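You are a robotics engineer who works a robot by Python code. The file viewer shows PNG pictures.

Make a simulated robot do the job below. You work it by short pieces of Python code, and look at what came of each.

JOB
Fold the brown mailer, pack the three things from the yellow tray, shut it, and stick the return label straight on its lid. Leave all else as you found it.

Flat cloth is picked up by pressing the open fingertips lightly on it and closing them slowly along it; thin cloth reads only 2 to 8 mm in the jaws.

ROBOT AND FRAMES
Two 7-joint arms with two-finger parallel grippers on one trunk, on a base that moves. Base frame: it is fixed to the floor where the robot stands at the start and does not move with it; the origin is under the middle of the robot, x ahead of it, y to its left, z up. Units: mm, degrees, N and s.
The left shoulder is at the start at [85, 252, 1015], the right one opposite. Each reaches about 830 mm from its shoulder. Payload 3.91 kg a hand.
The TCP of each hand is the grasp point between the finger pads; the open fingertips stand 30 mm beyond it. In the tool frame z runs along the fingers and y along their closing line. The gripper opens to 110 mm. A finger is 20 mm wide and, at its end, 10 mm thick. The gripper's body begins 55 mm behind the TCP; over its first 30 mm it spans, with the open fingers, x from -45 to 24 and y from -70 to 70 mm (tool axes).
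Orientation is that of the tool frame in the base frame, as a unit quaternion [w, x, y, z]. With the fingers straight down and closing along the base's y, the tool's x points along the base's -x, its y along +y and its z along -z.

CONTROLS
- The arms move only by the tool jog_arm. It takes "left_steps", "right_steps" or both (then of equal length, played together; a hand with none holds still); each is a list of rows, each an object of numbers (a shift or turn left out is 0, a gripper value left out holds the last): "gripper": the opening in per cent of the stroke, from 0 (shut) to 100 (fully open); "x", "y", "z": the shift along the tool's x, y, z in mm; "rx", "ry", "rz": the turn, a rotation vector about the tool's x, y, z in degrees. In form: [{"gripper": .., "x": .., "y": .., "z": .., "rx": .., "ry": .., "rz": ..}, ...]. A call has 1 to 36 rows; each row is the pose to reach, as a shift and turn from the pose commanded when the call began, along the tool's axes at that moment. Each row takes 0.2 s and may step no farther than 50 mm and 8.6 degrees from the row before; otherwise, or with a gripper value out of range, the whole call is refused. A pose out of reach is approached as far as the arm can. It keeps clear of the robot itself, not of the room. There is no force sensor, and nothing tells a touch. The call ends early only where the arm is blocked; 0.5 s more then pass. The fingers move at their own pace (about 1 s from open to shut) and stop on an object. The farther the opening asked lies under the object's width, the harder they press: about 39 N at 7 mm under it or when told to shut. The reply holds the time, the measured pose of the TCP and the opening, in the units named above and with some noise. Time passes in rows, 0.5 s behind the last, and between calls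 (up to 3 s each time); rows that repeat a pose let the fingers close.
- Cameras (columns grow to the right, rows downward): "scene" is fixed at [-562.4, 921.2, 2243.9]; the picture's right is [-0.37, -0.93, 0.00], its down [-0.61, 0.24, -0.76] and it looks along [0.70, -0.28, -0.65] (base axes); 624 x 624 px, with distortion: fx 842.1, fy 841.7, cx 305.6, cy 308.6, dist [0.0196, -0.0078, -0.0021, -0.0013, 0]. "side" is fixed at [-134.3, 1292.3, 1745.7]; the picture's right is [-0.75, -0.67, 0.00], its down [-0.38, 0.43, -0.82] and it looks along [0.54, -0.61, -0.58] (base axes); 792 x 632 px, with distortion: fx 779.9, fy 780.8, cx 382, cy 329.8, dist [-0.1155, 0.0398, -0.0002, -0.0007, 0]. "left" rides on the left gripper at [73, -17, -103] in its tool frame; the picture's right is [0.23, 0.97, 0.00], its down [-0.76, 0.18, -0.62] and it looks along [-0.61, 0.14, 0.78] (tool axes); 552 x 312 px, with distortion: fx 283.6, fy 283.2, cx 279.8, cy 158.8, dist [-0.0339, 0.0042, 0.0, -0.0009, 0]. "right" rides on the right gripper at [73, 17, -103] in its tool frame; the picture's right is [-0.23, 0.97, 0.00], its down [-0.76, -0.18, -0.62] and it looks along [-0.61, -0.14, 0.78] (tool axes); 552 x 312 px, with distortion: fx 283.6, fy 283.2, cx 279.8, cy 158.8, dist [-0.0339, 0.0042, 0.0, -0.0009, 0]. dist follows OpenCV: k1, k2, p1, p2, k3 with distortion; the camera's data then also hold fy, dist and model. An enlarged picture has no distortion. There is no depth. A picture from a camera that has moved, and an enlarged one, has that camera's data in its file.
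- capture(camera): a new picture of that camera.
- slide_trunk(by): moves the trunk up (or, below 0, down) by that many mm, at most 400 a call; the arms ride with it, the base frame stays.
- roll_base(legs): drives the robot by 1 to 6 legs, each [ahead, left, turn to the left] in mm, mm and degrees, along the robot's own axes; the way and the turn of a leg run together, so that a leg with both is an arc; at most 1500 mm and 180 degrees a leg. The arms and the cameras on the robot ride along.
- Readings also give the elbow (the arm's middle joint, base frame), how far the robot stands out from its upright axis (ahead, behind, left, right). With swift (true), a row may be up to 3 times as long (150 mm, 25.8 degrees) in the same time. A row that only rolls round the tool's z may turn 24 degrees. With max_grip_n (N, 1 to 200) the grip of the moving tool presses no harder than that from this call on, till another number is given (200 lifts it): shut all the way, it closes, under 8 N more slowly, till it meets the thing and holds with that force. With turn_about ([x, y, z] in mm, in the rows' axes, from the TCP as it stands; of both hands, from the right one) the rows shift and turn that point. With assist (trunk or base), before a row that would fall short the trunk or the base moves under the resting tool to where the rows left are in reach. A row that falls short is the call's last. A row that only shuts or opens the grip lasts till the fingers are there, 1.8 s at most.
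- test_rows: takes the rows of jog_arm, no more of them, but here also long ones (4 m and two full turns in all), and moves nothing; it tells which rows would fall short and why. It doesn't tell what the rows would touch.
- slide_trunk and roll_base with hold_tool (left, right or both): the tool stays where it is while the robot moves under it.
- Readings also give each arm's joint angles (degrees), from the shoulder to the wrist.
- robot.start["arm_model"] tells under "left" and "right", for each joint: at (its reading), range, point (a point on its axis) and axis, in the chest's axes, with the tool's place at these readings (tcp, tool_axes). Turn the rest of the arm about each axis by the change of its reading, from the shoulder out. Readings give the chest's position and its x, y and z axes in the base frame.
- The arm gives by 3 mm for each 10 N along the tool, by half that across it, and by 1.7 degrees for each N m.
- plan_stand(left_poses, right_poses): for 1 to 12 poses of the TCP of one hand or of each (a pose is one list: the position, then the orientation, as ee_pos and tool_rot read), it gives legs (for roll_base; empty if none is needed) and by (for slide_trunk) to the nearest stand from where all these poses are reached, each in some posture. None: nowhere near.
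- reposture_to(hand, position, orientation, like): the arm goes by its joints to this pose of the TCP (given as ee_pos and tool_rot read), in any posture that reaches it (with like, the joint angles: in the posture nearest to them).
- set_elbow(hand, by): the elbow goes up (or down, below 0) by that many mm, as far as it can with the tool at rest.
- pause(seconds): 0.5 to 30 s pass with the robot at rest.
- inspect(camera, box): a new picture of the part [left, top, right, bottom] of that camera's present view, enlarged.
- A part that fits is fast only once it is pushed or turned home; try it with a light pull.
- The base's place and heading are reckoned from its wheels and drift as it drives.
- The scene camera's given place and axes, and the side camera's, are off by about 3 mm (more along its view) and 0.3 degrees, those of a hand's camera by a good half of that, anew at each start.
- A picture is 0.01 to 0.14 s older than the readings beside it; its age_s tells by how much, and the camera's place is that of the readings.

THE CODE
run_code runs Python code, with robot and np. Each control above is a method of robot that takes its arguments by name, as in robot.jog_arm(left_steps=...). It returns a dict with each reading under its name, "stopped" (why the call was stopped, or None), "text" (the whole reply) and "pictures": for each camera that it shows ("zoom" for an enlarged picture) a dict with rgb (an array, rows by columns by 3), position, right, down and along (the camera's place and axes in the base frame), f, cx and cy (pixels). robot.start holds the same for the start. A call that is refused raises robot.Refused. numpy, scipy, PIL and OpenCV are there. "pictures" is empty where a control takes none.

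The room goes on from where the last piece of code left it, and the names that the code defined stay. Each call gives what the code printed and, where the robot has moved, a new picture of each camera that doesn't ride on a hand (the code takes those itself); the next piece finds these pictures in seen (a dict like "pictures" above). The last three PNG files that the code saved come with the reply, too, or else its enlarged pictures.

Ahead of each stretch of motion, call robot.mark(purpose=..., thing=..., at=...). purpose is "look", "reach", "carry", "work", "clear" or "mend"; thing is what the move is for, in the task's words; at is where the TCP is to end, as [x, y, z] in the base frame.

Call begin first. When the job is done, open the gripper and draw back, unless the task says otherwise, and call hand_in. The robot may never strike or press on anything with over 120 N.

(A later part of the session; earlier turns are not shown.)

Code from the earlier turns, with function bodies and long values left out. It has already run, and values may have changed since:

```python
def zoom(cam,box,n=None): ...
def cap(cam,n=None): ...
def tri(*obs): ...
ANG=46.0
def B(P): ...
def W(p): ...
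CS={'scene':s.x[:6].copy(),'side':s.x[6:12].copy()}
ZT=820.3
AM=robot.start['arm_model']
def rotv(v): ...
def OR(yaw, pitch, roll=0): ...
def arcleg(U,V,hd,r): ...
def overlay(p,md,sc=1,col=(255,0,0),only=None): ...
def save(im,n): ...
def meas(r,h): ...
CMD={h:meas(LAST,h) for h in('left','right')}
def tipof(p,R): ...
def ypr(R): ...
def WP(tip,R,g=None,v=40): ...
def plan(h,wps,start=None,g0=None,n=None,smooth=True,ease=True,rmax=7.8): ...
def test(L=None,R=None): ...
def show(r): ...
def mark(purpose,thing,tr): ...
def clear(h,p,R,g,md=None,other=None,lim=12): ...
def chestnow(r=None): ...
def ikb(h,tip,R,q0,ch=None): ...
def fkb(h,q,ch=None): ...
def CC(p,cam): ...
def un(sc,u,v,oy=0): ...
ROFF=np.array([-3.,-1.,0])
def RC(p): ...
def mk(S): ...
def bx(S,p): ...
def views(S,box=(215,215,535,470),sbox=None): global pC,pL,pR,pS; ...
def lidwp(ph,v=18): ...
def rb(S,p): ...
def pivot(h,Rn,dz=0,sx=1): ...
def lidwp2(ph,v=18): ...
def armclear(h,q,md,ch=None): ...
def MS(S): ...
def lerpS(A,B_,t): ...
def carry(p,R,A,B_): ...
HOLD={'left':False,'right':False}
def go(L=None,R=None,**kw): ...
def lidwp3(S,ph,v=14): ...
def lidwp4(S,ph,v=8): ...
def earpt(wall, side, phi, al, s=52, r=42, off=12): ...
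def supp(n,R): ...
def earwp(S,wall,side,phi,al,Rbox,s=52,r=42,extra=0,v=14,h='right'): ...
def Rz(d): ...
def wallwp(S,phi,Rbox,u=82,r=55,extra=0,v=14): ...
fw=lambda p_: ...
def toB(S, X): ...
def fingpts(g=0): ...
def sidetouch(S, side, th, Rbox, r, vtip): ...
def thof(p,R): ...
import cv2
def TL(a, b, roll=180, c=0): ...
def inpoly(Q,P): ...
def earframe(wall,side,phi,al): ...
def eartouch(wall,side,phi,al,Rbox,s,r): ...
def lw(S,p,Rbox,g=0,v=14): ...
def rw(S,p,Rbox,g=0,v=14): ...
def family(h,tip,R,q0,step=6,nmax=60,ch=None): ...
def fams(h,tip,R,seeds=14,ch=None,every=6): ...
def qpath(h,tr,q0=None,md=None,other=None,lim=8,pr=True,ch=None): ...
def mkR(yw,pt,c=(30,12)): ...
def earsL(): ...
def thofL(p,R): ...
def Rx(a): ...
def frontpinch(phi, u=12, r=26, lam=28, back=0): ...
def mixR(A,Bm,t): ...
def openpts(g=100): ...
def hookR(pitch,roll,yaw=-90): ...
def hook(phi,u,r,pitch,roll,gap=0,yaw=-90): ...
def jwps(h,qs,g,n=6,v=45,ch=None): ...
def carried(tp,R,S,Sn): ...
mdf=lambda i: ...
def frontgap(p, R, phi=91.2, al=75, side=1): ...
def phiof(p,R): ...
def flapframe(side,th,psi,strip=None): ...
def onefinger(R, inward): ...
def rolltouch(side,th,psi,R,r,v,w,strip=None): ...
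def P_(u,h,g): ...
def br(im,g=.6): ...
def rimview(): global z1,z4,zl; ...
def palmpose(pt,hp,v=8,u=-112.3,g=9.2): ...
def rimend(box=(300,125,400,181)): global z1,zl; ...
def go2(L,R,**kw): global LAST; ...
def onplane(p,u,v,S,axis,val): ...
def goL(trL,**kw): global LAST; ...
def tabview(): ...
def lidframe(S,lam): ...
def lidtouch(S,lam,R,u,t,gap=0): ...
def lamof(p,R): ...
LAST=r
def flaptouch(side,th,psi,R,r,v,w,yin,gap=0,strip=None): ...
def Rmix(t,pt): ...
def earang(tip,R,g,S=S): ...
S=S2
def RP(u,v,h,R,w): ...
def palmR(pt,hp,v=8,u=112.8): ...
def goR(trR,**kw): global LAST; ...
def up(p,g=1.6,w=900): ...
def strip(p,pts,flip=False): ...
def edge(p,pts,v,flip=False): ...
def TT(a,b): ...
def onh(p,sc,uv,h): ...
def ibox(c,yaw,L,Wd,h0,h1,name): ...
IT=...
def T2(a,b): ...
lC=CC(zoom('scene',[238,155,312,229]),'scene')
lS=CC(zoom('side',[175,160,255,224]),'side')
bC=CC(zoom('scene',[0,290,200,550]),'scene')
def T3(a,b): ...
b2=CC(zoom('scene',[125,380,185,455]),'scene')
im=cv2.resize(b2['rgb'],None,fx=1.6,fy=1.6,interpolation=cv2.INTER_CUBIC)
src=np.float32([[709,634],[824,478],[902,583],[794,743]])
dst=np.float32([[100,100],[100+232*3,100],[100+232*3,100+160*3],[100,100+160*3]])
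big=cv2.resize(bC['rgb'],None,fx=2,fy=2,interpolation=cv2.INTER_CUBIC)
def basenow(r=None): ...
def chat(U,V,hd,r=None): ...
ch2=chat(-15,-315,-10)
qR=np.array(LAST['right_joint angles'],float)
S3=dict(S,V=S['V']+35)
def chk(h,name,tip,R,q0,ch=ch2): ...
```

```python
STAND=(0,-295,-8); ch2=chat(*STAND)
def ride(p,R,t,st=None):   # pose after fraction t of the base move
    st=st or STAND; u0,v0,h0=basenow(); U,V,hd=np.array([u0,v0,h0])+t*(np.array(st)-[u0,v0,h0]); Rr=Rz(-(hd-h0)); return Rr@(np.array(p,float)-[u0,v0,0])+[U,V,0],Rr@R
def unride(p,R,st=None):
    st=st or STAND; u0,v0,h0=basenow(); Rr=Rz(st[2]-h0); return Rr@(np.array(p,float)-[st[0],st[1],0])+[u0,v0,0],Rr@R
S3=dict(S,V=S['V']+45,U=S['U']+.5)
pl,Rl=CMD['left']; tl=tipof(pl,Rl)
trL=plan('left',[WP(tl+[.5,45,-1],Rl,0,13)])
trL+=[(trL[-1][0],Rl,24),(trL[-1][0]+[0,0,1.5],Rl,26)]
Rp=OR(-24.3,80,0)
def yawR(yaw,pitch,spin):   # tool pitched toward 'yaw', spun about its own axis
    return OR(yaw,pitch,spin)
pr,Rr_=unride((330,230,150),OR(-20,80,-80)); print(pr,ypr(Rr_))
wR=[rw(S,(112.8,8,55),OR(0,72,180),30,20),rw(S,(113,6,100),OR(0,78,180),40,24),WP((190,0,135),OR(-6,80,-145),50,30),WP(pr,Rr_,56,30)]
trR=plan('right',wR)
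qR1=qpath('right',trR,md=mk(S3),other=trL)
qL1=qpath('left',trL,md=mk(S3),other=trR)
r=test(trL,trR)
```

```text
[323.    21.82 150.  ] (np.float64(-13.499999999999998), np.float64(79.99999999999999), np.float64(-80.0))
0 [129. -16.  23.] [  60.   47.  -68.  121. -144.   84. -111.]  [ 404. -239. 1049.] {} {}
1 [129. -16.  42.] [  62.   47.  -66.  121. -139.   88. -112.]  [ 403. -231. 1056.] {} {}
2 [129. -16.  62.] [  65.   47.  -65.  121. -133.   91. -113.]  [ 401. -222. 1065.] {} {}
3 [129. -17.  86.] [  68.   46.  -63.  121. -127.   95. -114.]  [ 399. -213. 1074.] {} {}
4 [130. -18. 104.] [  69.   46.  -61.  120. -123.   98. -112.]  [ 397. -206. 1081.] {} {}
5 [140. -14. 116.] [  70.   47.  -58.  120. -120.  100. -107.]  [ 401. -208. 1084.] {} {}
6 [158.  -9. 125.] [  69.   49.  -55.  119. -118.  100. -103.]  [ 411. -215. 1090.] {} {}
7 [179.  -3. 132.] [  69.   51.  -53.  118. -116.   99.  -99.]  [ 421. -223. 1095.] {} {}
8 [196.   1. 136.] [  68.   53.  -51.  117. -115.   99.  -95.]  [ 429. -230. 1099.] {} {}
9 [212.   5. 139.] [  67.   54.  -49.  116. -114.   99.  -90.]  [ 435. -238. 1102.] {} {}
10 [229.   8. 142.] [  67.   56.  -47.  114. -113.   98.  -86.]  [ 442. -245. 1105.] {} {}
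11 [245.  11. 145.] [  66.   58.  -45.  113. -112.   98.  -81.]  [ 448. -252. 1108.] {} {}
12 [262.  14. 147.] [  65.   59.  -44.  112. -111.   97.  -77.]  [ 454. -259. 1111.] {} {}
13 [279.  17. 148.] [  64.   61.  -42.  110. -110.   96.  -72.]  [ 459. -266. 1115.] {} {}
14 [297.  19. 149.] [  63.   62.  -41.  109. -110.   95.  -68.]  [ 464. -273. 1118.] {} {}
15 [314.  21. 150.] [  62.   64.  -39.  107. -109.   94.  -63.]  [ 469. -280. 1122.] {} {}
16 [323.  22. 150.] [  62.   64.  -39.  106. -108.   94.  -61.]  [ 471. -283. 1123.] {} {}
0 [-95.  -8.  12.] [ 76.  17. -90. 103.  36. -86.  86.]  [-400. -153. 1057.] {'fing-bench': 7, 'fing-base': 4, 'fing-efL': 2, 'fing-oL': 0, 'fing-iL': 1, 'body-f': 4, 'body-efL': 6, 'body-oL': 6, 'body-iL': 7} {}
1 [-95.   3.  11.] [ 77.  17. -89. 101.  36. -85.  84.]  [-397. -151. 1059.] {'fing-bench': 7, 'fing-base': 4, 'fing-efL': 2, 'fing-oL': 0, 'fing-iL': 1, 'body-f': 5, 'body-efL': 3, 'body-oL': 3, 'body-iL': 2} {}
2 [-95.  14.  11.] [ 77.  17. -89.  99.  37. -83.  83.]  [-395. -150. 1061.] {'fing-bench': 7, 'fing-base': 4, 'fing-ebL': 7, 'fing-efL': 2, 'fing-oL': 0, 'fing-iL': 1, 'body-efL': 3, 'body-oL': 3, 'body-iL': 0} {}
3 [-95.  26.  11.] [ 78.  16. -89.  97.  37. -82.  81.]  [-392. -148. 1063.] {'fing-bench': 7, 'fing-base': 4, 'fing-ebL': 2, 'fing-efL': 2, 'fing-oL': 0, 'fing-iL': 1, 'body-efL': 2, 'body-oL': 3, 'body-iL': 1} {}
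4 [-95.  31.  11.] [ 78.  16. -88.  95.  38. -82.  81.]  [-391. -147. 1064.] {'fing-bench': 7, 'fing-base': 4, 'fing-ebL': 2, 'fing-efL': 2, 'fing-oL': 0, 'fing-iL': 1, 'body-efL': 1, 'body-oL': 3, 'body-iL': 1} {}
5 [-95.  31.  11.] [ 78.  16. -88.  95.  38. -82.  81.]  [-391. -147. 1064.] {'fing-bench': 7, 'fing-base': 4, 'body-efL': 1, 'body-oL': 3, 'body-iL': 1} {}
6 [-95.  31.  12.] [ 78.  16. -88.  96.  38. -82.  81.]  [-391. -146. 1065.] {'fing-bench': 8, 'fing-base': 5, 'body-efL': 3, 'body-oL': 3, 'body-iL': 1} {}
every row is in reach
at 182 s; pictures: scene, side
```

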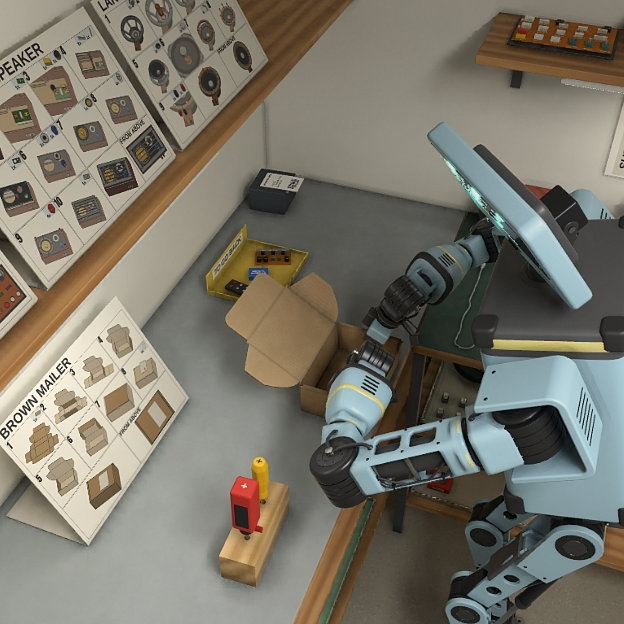

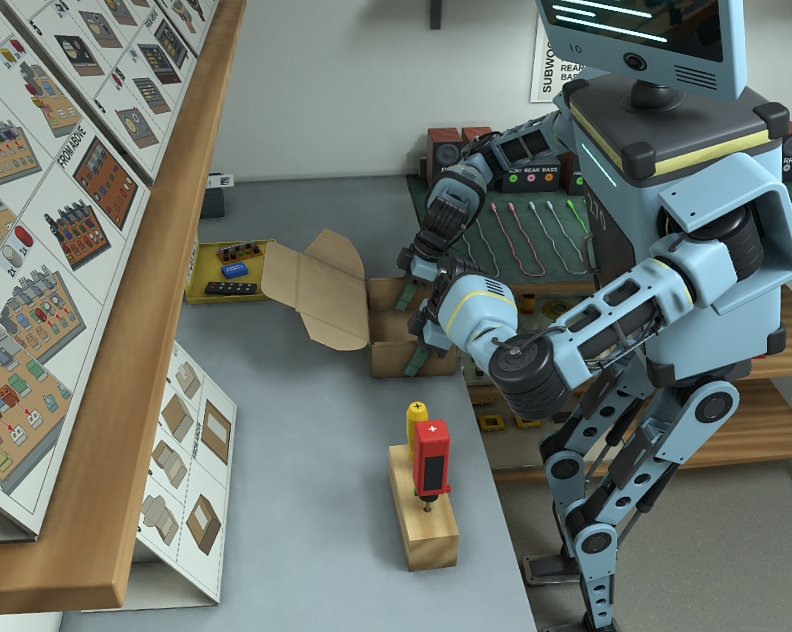

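```python
mark('carry','brown mailer, in from the bench edge',trL)
r=go(trL,trR)
S=dict(S3)
zL=zoom('left',[295,90,415,180])
pL=cap('left'); pS=CC(zoom('side',[215,205,475,413]),'side')
save(up(zL,.6)[:,::-1].copy(),'b.png'); save(overlay(pL,mk(S),2),'a.png'); save(overlay(pS,mk(S),1.4),'c.png')
```

```text
left tip [-92.5  31.   12.5] ypr [  1.2  65.3 179.2] meas-cmd [ 2.1 -0.2  0.3] [ 0.  -0.2  0.1] open 28.7 q [ 79.  16. -88.  96.  38. -82.  81.] elb [-393. -142. 1065.]
right tip [322.5  22.3 151. ] ypr [-13.7  80.  -79.5] meas-cmd [-0.4  0.5  1. ] [-0.   0.1 -0.3] open 60.8 q [  62.   64.  -38.  106. -108.   95.  -61.] elb [ 470. -282. 1121.]
t 186.4 stopped None chest [ -69. -447. 1224.]
at 186 s; pictures: scene, side, b.png, a.png, c.png
```

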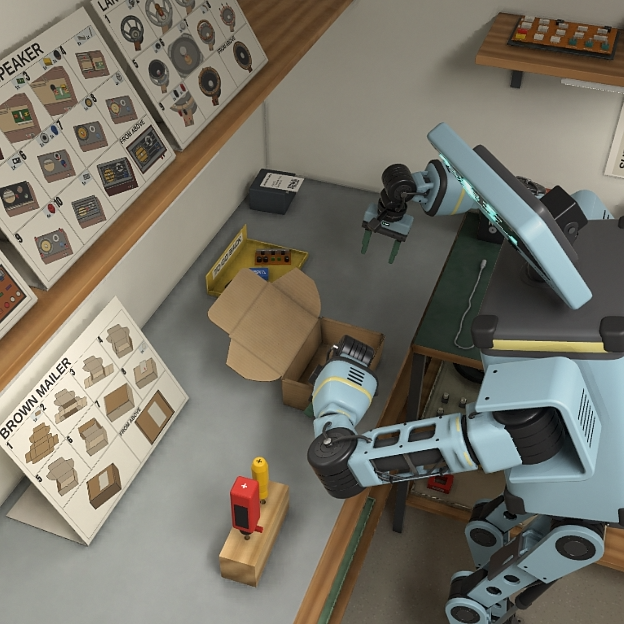

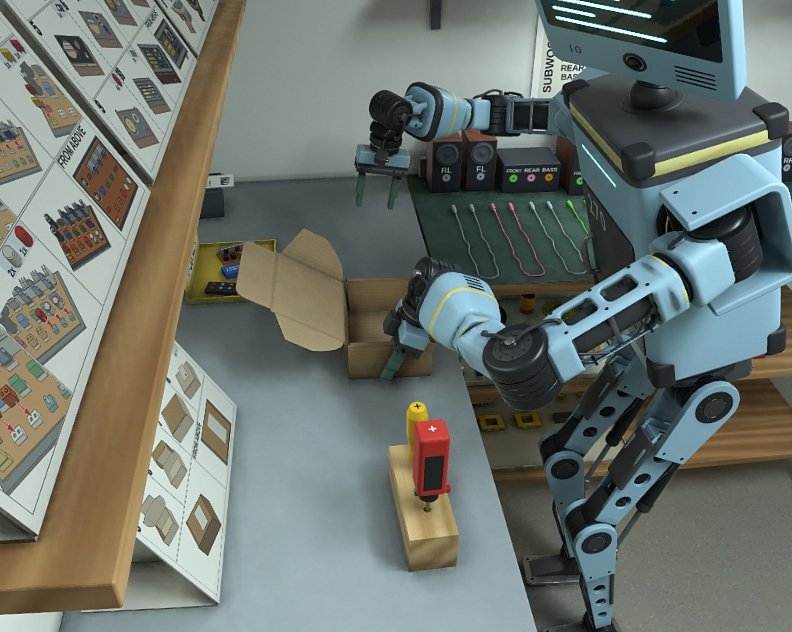

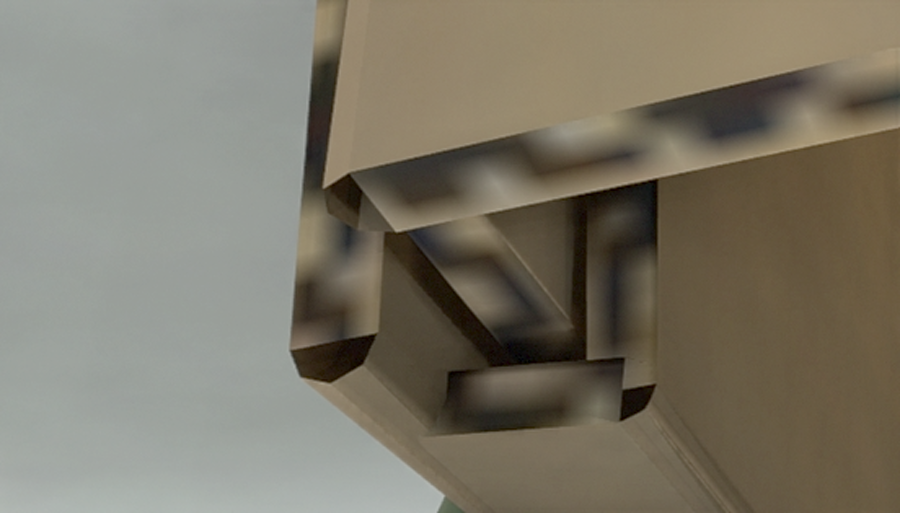

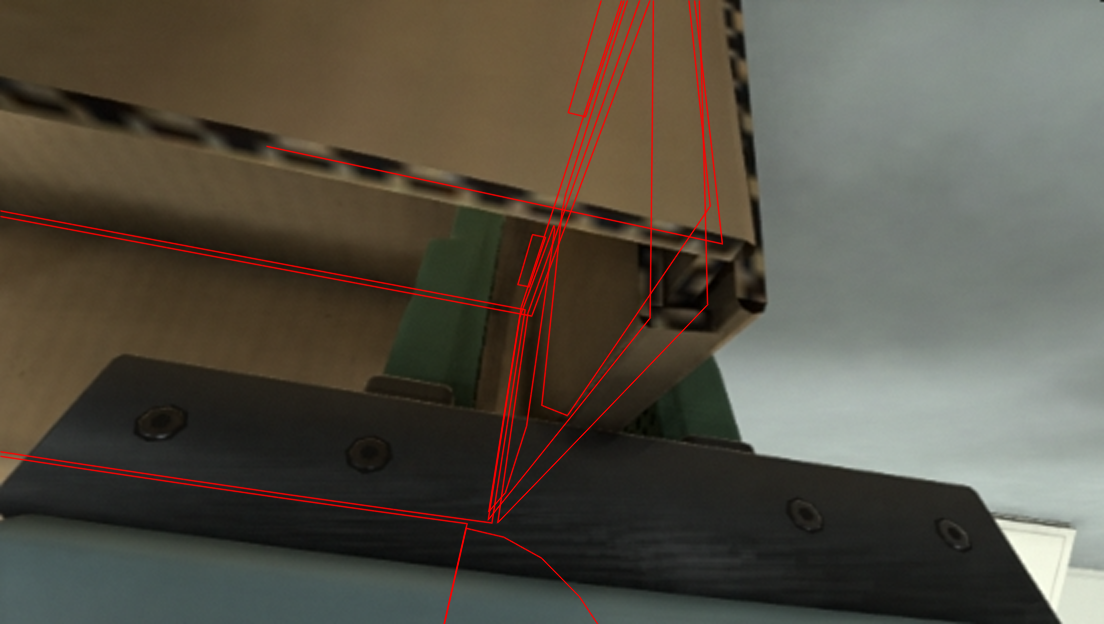

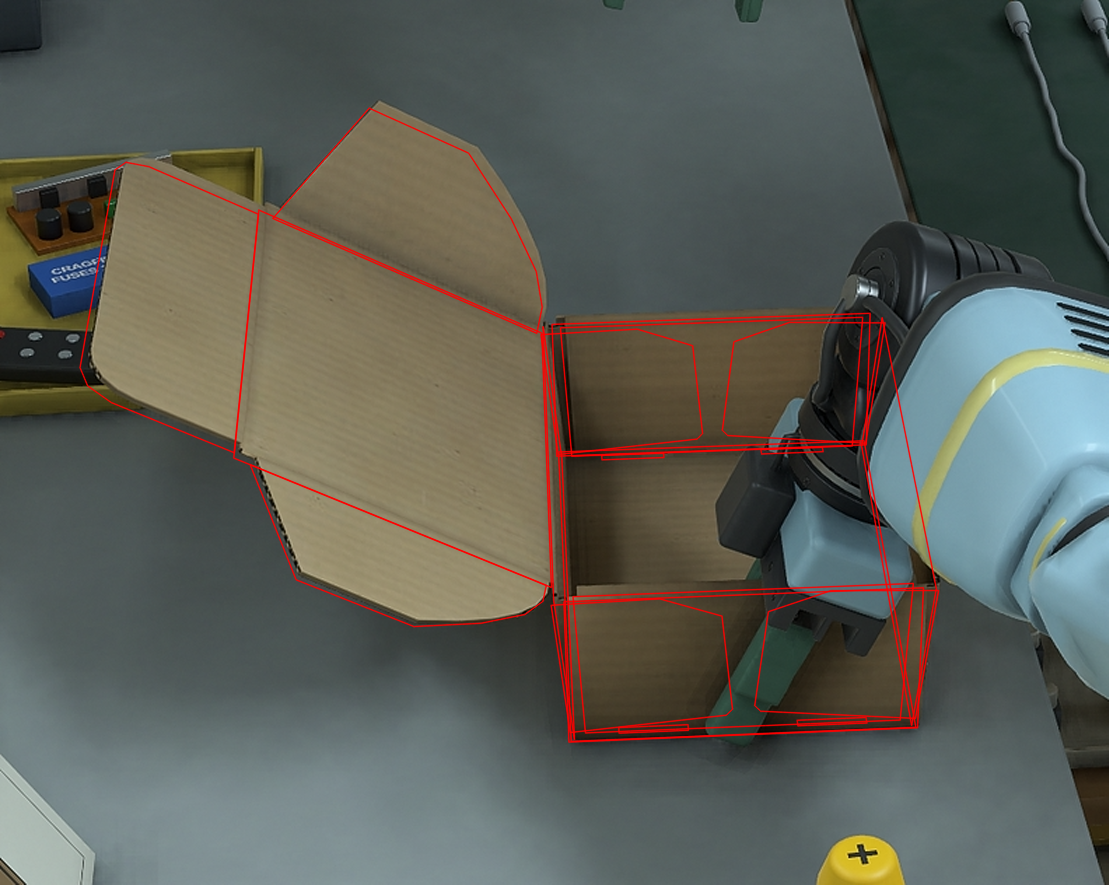

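```python
pl,Rl=CMD['left']
piv=pl-55*Rl[:,2]+24*Rl[:,0]
def tiltL(deg,dz):
    Rt=rotv(np.array([0,np.radians(deg),0])); return (piv+Rt@(pl-piv)+[0,0,dz],Rt@Rl,26)
print('inner side drop',(rotv(np.array([0,np.radians(4),0]))@np.array([10,0,0])))
trL=[tiltL(2,-1),tiltL(4,-6),tiltL(4,-12),tiltL(4,-17),tiltL(4,-17)]
mark('work','left tabs of the brown mailer',trL)
r=go(trL,None)
zL=zoom('left',[295,100,415,190]); save(up(zL,.6)[:,::-1].copy(),'b.png')
```

```text
inner side drop [ 9.98  0.   -0.7 ]
left tip [-95.4  29.3   8.4] ypr [  -6.1   66.5 -172.6] meas-cmd [ 3.6 -1.2 13.3] [-1.2 -0.9 -0. ] open 28.7 q [ 79.  14. -89.  93.  39. -84.  79.] elb [-381. -142. 1066.]
right tip [322.8  22.1 149.2] ypr [-13.7  80.1 -79.7] meas-cmd [-0.2  0.3 -0.7] [-0.1  0.  -0.1] open 60.8 q [  62.   64.  -38.  106. -108.   95.  -61.] elb [ 468. -278. 1119.]
t 187.7 stopped None chest [ -69. -449. 1225.]
at 188 s; pictures: scene, side, b.png
```

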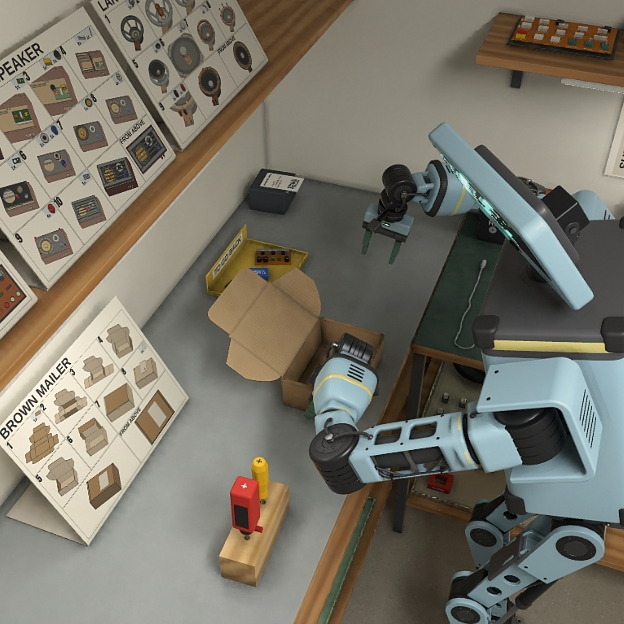

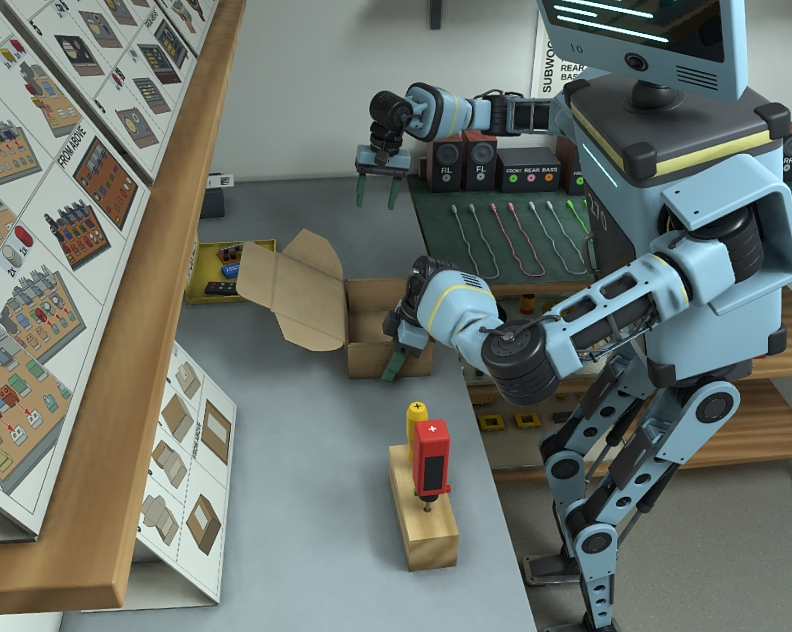

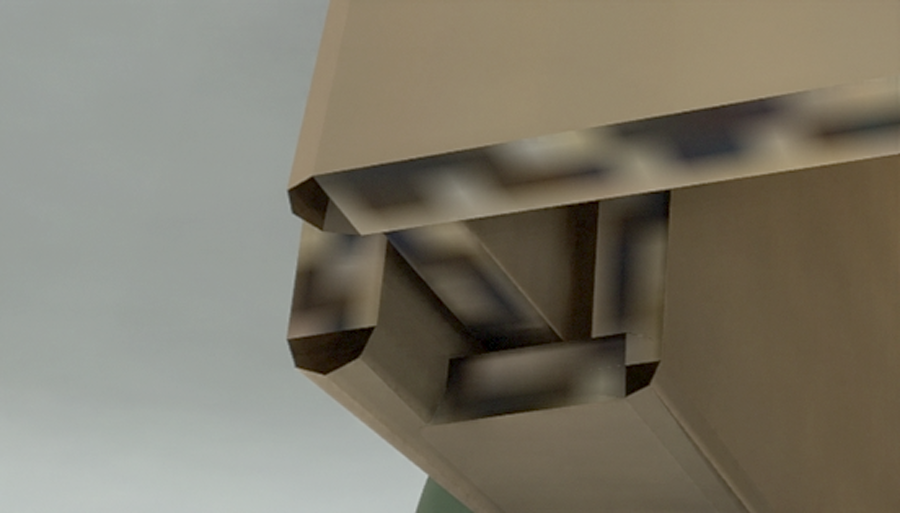

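```python
pp,Rpk=unride((-225,-15,95),OR(20,80,180)); print(pp,ypr(Rpk))
wL=[WP((-93,31,18),OR(0,67,180),28,12),WP((-93,28,55),OR(0,74,180),30,20),WP((-96,22,98),OR(3,80,180),30,22),WP((-150,-20,108),OR(15,80,180),25,35),WP(pp,Rpk,25,40)]
trL=plan('left',wL)
qL1=qpath('left',trL,md=mk(S))
u0,v0,h0=basenow()
for t in(0,.33,.66,1):
    st=np.array([u0,v0,h0])+t*(np.array(STAND)-[u0,v0,h0]); ch=chat(*st)
    for h,q,g in(('left',qL1,25),('right',np.array(LAST['right_joint angles']),56)):
        p,R,pts=fkb(h,q,ch); print(round(t,2),h,tipof(p,R).round(),'elb',(pts[3]-[0,0,ZT]).round(),clear(h,p,R,g,mk(S),None,25),armclear(h,q,mk(S),ch))
print(arcleg(*STAND,LAST))
```

```text
[-256.77 -159.05   95.  ] (np.float64(26.399999999999995), np.float64(79.99999999999999), np.float64(180.0))
0 [-97.  31.  -1.] [ 78.  14. -90.  92.  38. -83.  80.]  [-380. -148. 1062.] {'fing-bench': -6, 'fing-base': 0, 'body-efL': 1, 'body-oL': 1, 'body-iL': 1} {}
1 [-94.  31.  10.] [ 78.  15. -88.  93.  39. -83.  80.]  [-384. -146. 1065.] {'fing-bench': 6, 'fing-base': 3, 'body-efL': 4, 'body-oL': 0, 'body-iL': 2} {}
2 [-93.  31.  24.] [ 79.  15. -86.  94.  43. -84.  79.]  [-386. -144. 1071.] {} {}
3 [-93.  29.  43.] [ 81.  15. -84.  94.  48. -86.  77.]  [-385. -139. 1081.] {} {}
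4 [-93.  27.  64.] [ 83.  14. -82.  93.  53. -89.  75.]  [-384. -134. 1092.] {} {}
5 [-94.  25.  87.] [ 85.  15. -80.  93.  58. -92.  72.]  [-384. -129. 1104.] {} {}
6 [-98.  20. 100.] [ 86.  15. -79.  94.  61. -93.  69.]  [-389. -128. 1111.] {} {}
7 [-125.    1.  106.] [ 86.  21. -79. 102.  63. -93.  65.]  [-422. -136. 1112.] {} {}
8 [-154.  -24.  108.] [ 85.  28. -78. 111.  64. -93.  62.]  [-458. -150. 1113.] {} {}
9 [-178.  -49.  108.] [ 84.  33. -79. 118.  64. -93.  62.]  [-486. -166. 1113.] {} {}
10 [-201.  -77.  106.] [ 83.  39. -79. 125.  64. -92.  61.]  [-513. -184. 1114.] {} {}
11 [-224. -107.  104.] [ 81.  45. -79. 132.  63. -92.  60.]  [-540. -206. 1115.] {} {}
12 [-246. -141.   99.] [ 79.  51. -80. 139.  62. -90.  59.]  [-565. -232. 1117.] {} {}
13 [-257. -159.   95.] [ 78.  54. -81. 143.  60. -89.  59.]  [-577. -246. 1119.] {} {}
0 left [-257. -159.   95.] elb [-577. -246.  298.] {} {}
0 right [323.  21. 151.] elb [ 469. -284.  301.] {} {}
0.33 left [-247. -111.   95.] elb [-564. -210.  298.] {} {}
0.33 right [326.  90. 151.] elb [ 484. -209.  301.] {} {}
0.66 left [-236.  -64.   95.] elb [-550. -174.  298.] {} {}
0.66 right [328. 159. 151.] elb [ 497. -134.  301.] {} {}
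1 left [-225.  -15.   95.] elb [-534. -138.  298.] {} {}
1 right [331. 229. 151.] elb [510. -58. 301.] {} {}
[161.4901275323211, -78.20422088178961, 6.399999999999999]
at 188 s; pictures: none, as the robot has not moved
```

```python
pp,Rpk=unride((-225,15,95),OR(20,80,180))
wL[-1]=WP(pp,Rpk,25,40); wL[-2]=WP((-150,-12,108),OR(15,80,180),25,35)
trL=plan('left',wL)
r=test(trL,None)
if 'every row' in r['text']:
    mark('clear','left side wall of the brown mailer',trL)
    HOLD['left']=False; HOLD['right']=False
    r=go(trL,None)
    robot.mark(purpose='reach',thing='circuit board in the yellow tray',at=[float(v) for v in W([331,229,ZT+180])])
    leg=arcleg(*STAND,LAST); print(leg)
    r=robot.roll_base(legs=[leg]); LAST=r
    for h in('left','right'): CMD[h]=meas(r,h)
    print(r['text']); show(r); print(basenow())
    views(S,(215,205,475,413),(180,210,420,450))
```

```text
every row is in reach
left tip [-251.1 -130.8   91.7] ypr [ 27.1  79.7 178.9] meas-cmd [ 2.2 -1.7 -3.3] [ 0.2 -0.3  0.4] open 27.4 q [ 79.  52. -81. 138.  61. -88.  56.] elb [-571. -234. 1116.]
right tip [323.5  23.7 150. ] ypr [-14.4  80.  -78.9] meas-cmd [ 0.6  1.9 -0. ] [-0.   0.2 -0.1] open 60.8 q [  62.   64.  -38.  106. -108.   95.  -61.] elb [ 469. -281. 1120.]
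t 190.8 stopped None chest [ -69. -446. 1224.]
[161.63843870195245, -78.00123835022686, 6.5]
time_s: 194.3
left_ee_pos: [510.5, 496.4, 941.3]
left_tool_rot: [0.089, -0.218, 0.972, 0.02]
left_opening: 27.4
left_joint angles: [79.4, 52.0, -81.0, 137.9, 61.0, -87.7, 55.9]
left_elbow: [201.5, 612.8, 1118.5]
right_ee_pos: [1061.4, 260.5, 1000.2]
right_tool_rot: [0.01, 0.298, 0.951, 0.085]
right_opening: 60.8
right_joint angles: [61.9, 63.9, -38.5, 105.6, -108.4, 94.6, -61.1]
right_elbow: [990.2, -65.0, 1120.9]
trunk travel left (down, up): [-473.0, 41.0]
robot x, y, heading: [456.8, 124.4, 53.3]
stands out: [518.0, 280.0, 563.0, 621.0]
chest position: [464.9, 137.1, 1224.8]
chest axes: [[0.5722, 0.7688, -0.2857], [-0.8021, 0.5972, 0.0003], [0.1708, 0.229, 0.9583]]
stopped in leg 1: the robot was blocked; the commanded pose is now the measured one
left tip [-224.5    1.8   91.5] ypr [  20.7   79.5 -180. ] meas-cmd [0. 0. 0.] [0. 0. 0.] open 27.4 q [ 79.  52. -81. 138.  61. -88.  56.] elb [-530. -134. 1118.]
right tip [332.  214.5 150.3] ypr [-19.9  80.2 -79.3] meas-cmd [0. 0. 0.] [0. 0. 0.] open 60.8 q [  62.   64.  -38.  106. -108.   95.  -61.] elb [ 509.  -74. 1121.]
t 194.3 stopped stopped in leg 1: the robot was blocked; the commanded pose is now the measured one chest [ -10. -293. 1225.]
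(np.float64(-6.599302588745512), np.float64(-308.15571231022966), -7.299999999999997)
at 194 s; pictures: scene, side, a.png, b.png, c.png
```

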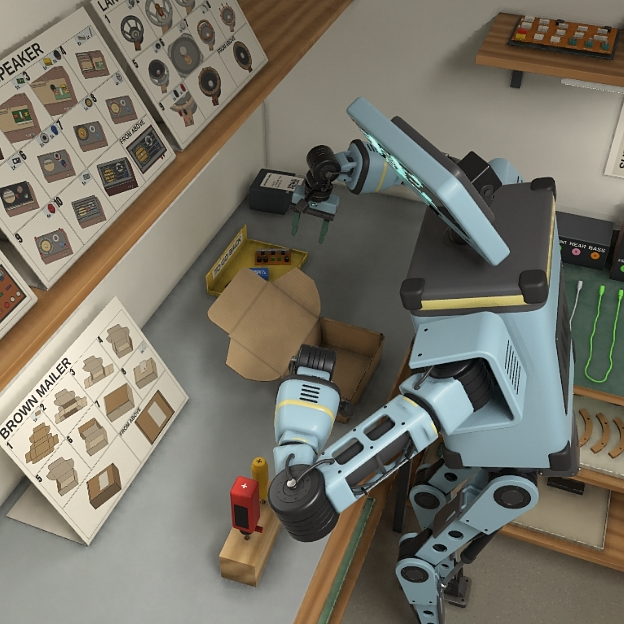

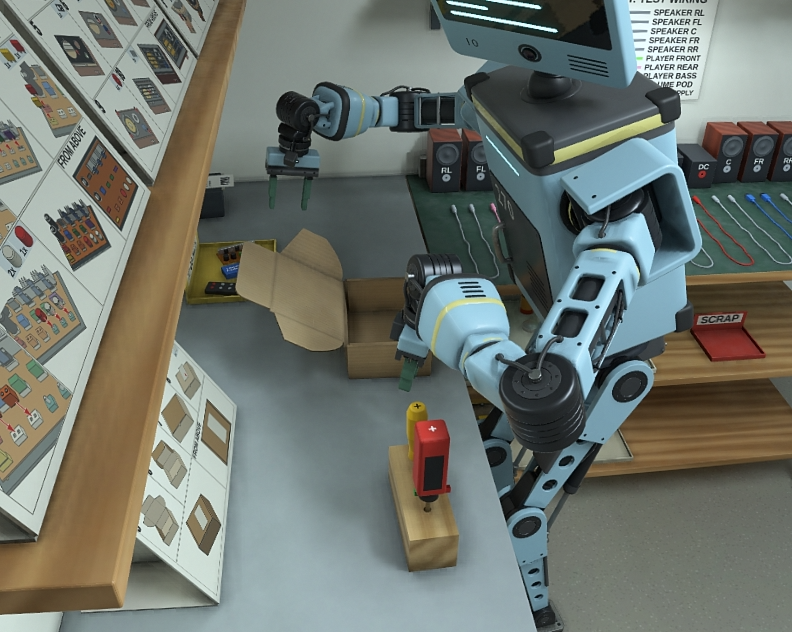

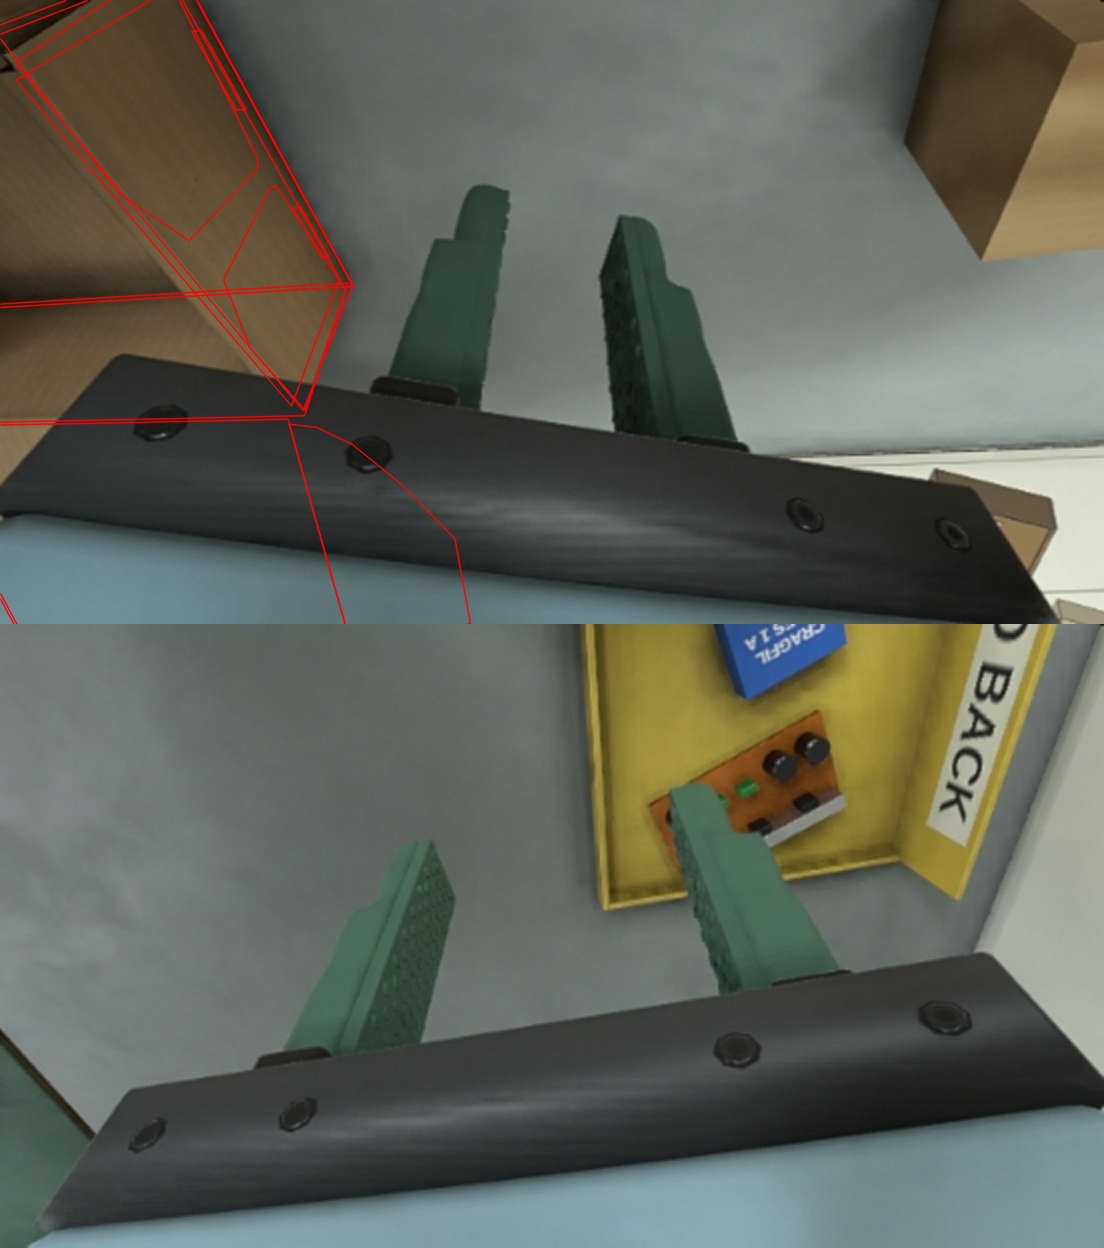

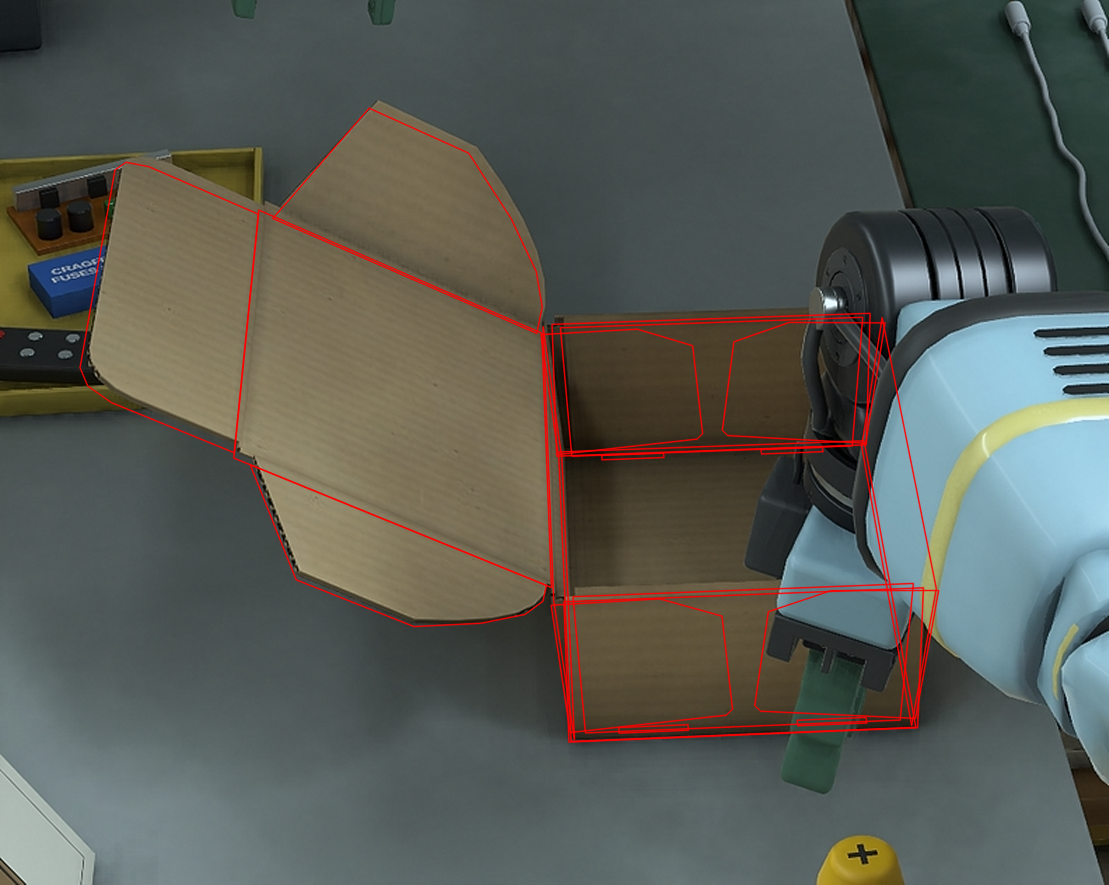

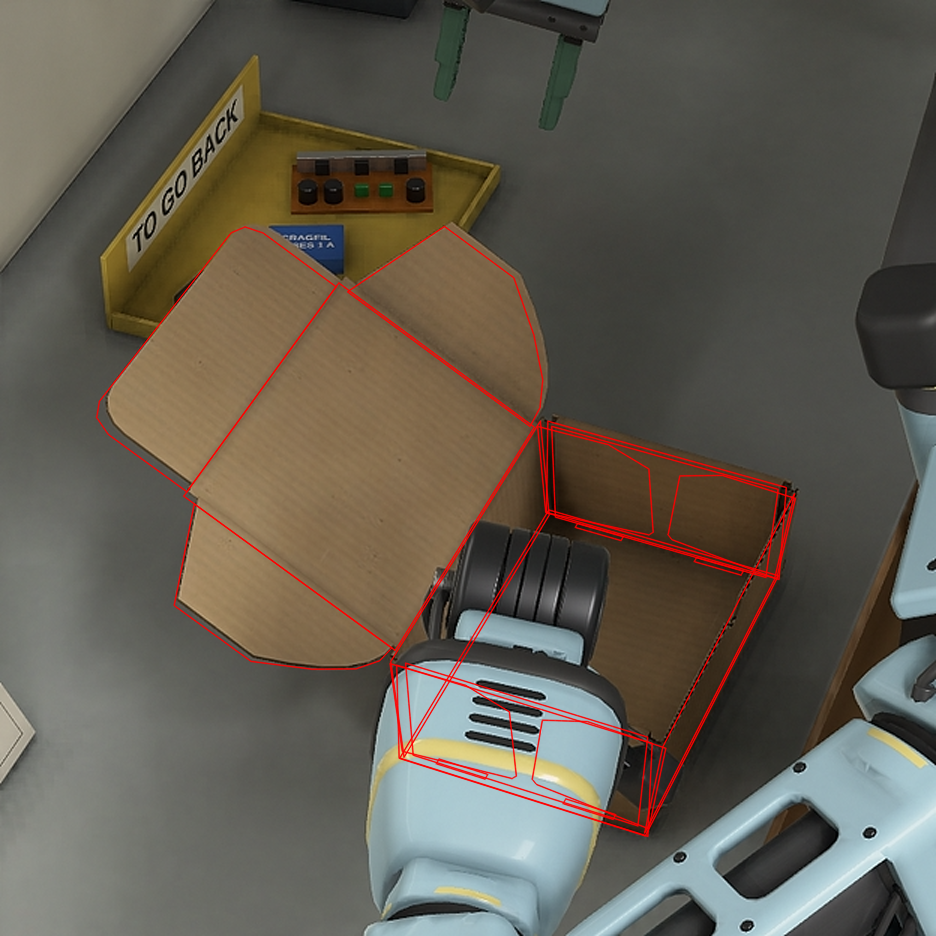

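```python
z1=CC(zoom('side',[420,130,792,632]),'side'); z2=CC(zoom('scene',[324,324,624,624]),'scene'); z3=CC(zoom('scene',[474,180,624,480]),'scene')
save(cv2.resize(br(z1['rgb'],.65),None,fx=1.5,fy=1.5,interpolation=cv2.INTER_CUBIC),'a.png'); save(cv2.resize(br(z2['rgb'],.65),None,fx=1.6,fy=1.6,interpolation=cv2.INTER_CUBIC),'b.png')
s0=robot.start['pictures']
save(np.hstack([cv2.resize(s0['scene']['rgb'],None,fx=1.3,fy=1.3),cv2.resize(s0['side']['rgb'],(1016,811))]),'c.png')
```

```text
at 194 s; pictures: a.png, b.png, c.png
```

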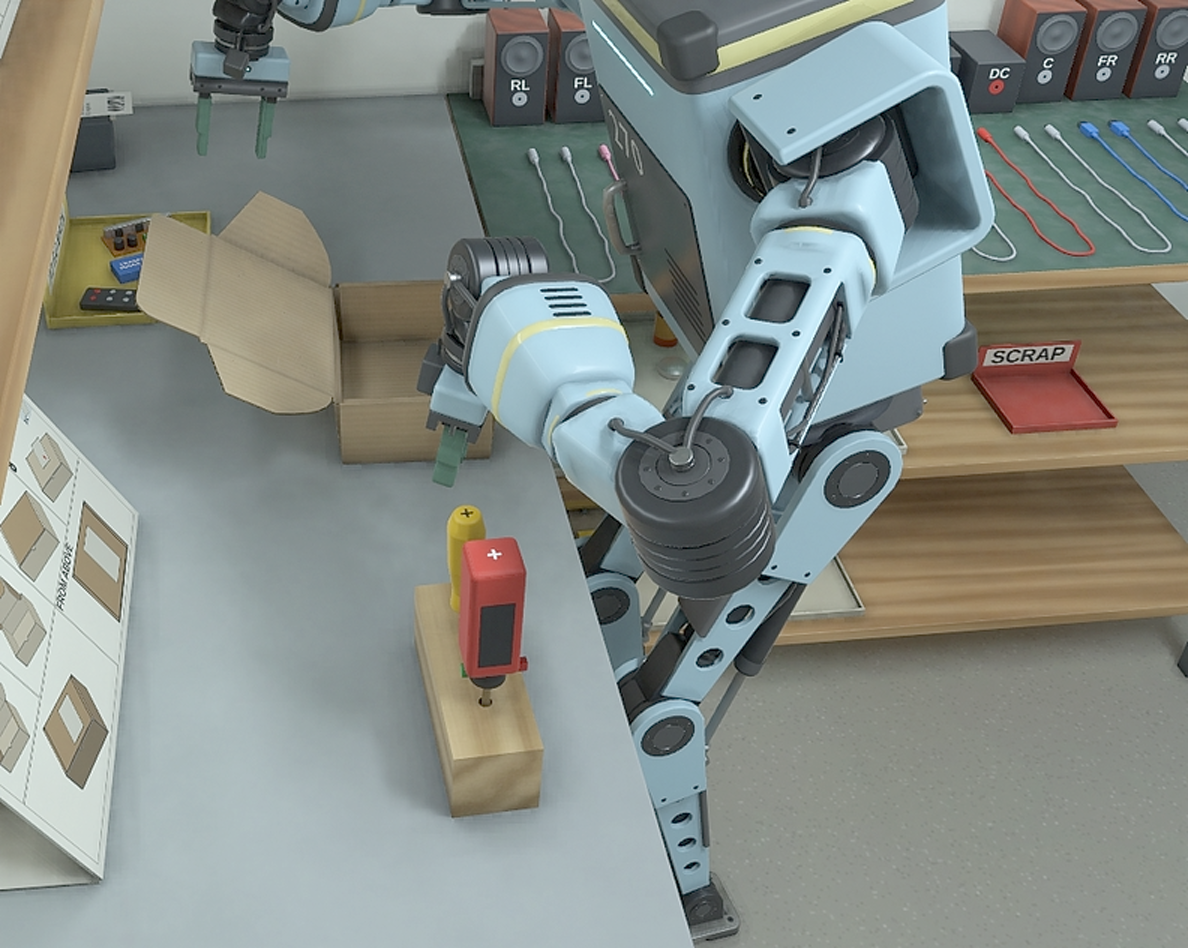

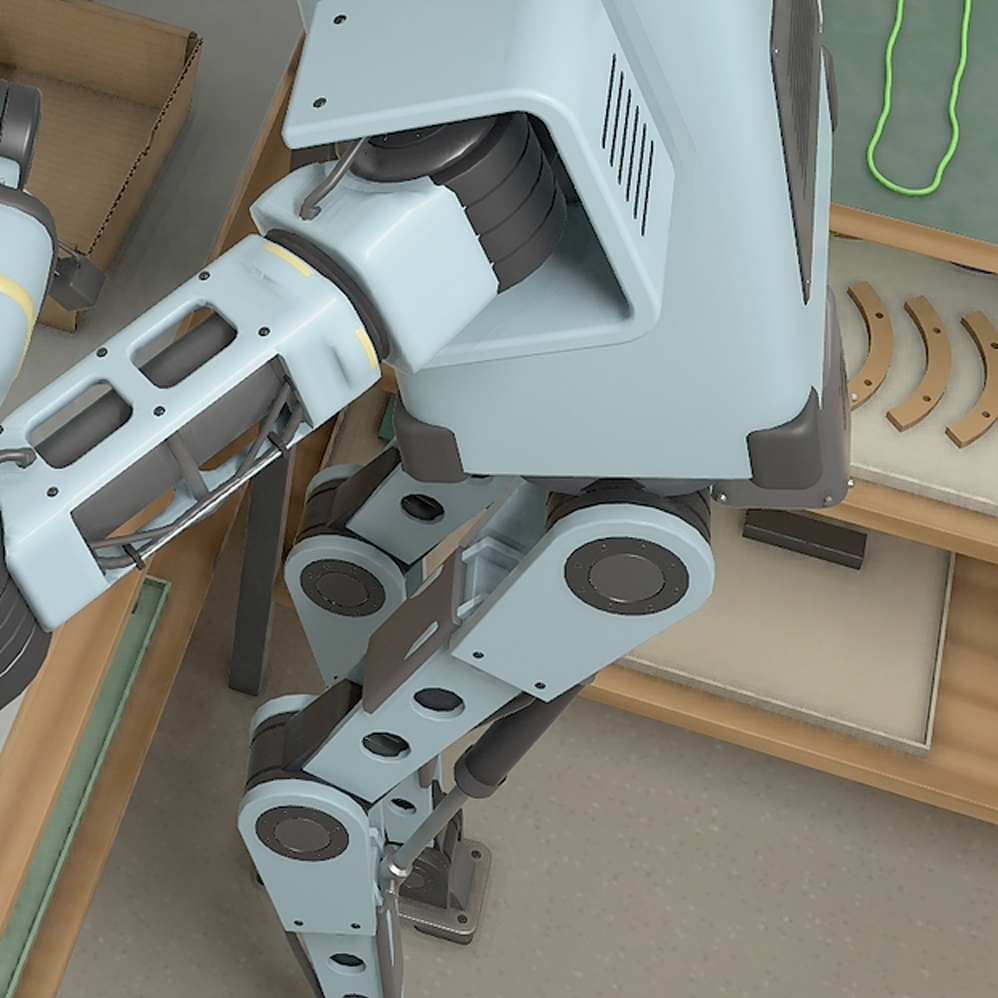

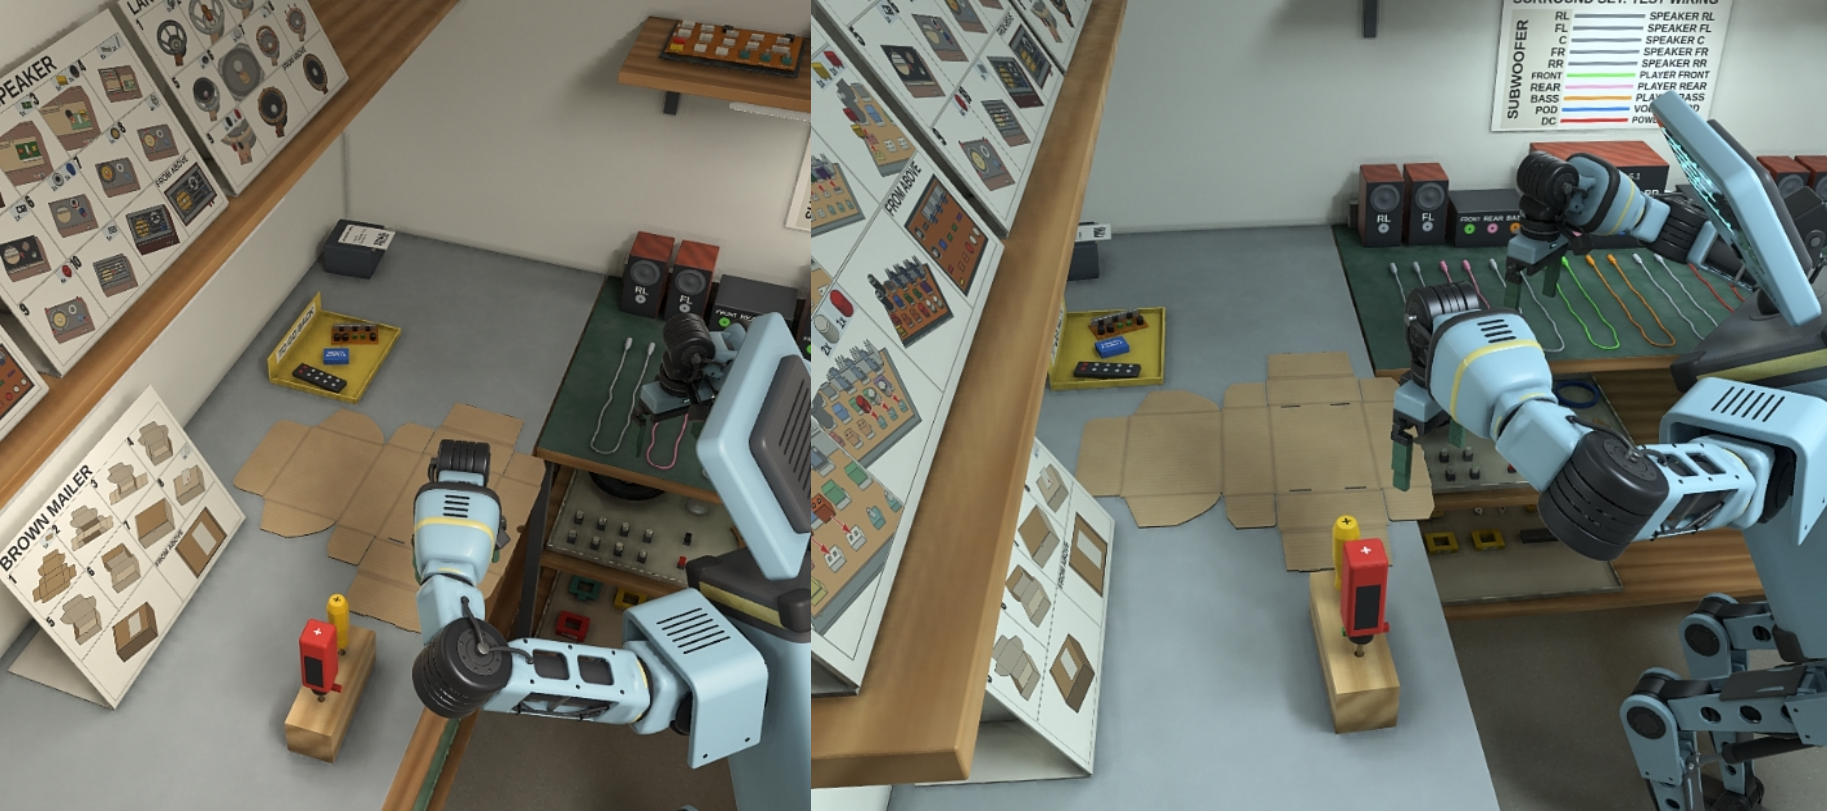

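```python
zR=RC(zoom('right',[280,0,552,156]))
md={}
for k,v in IT.items(): md.update(ibox(name='x'+k,**v))
md['xtray']=np.array([[192.3,436.7,ZT+15],[441.3,443.1,ZT+15],[445.9,257.9,ZT+15],[196,252,ZT+15]])
save(overlay(zR,md,2),'a.png')
pS=CC(zoom('side',[225,215,465,407]),'side'); pC=CC(zoom('scene',[200,250,390,440]),'scene')
save(cv2.resize(br(pS['rgb'],.8),None,fx=1.5,fy=1.5,interpolation=cv2.INTER_CUBIC),'b.png'); save(cv2.resize(br(pC['rgb'],.8),None,fx=1.8,fy=1.8,interpolation=cv2.INTER_CUBIC),'c.png')
print(ROFF, CS)
```

```text
[-3. -1.  0.] {'scene': array([-0.38, -1.55,  0.59,  0.  ,  0.01, -0.24]), 'side': array([ 0.32,  0.59, -1.59,  0.09, -0.11,  0.02]), 'right': array([ 1.73,  0.41,  0.13, -0.04,  0.15, -0.03]), 'left': array([0., 0., 0., 0., 0., 0.])}
at 194 s; pictures: a.png, b.png, c.png
```

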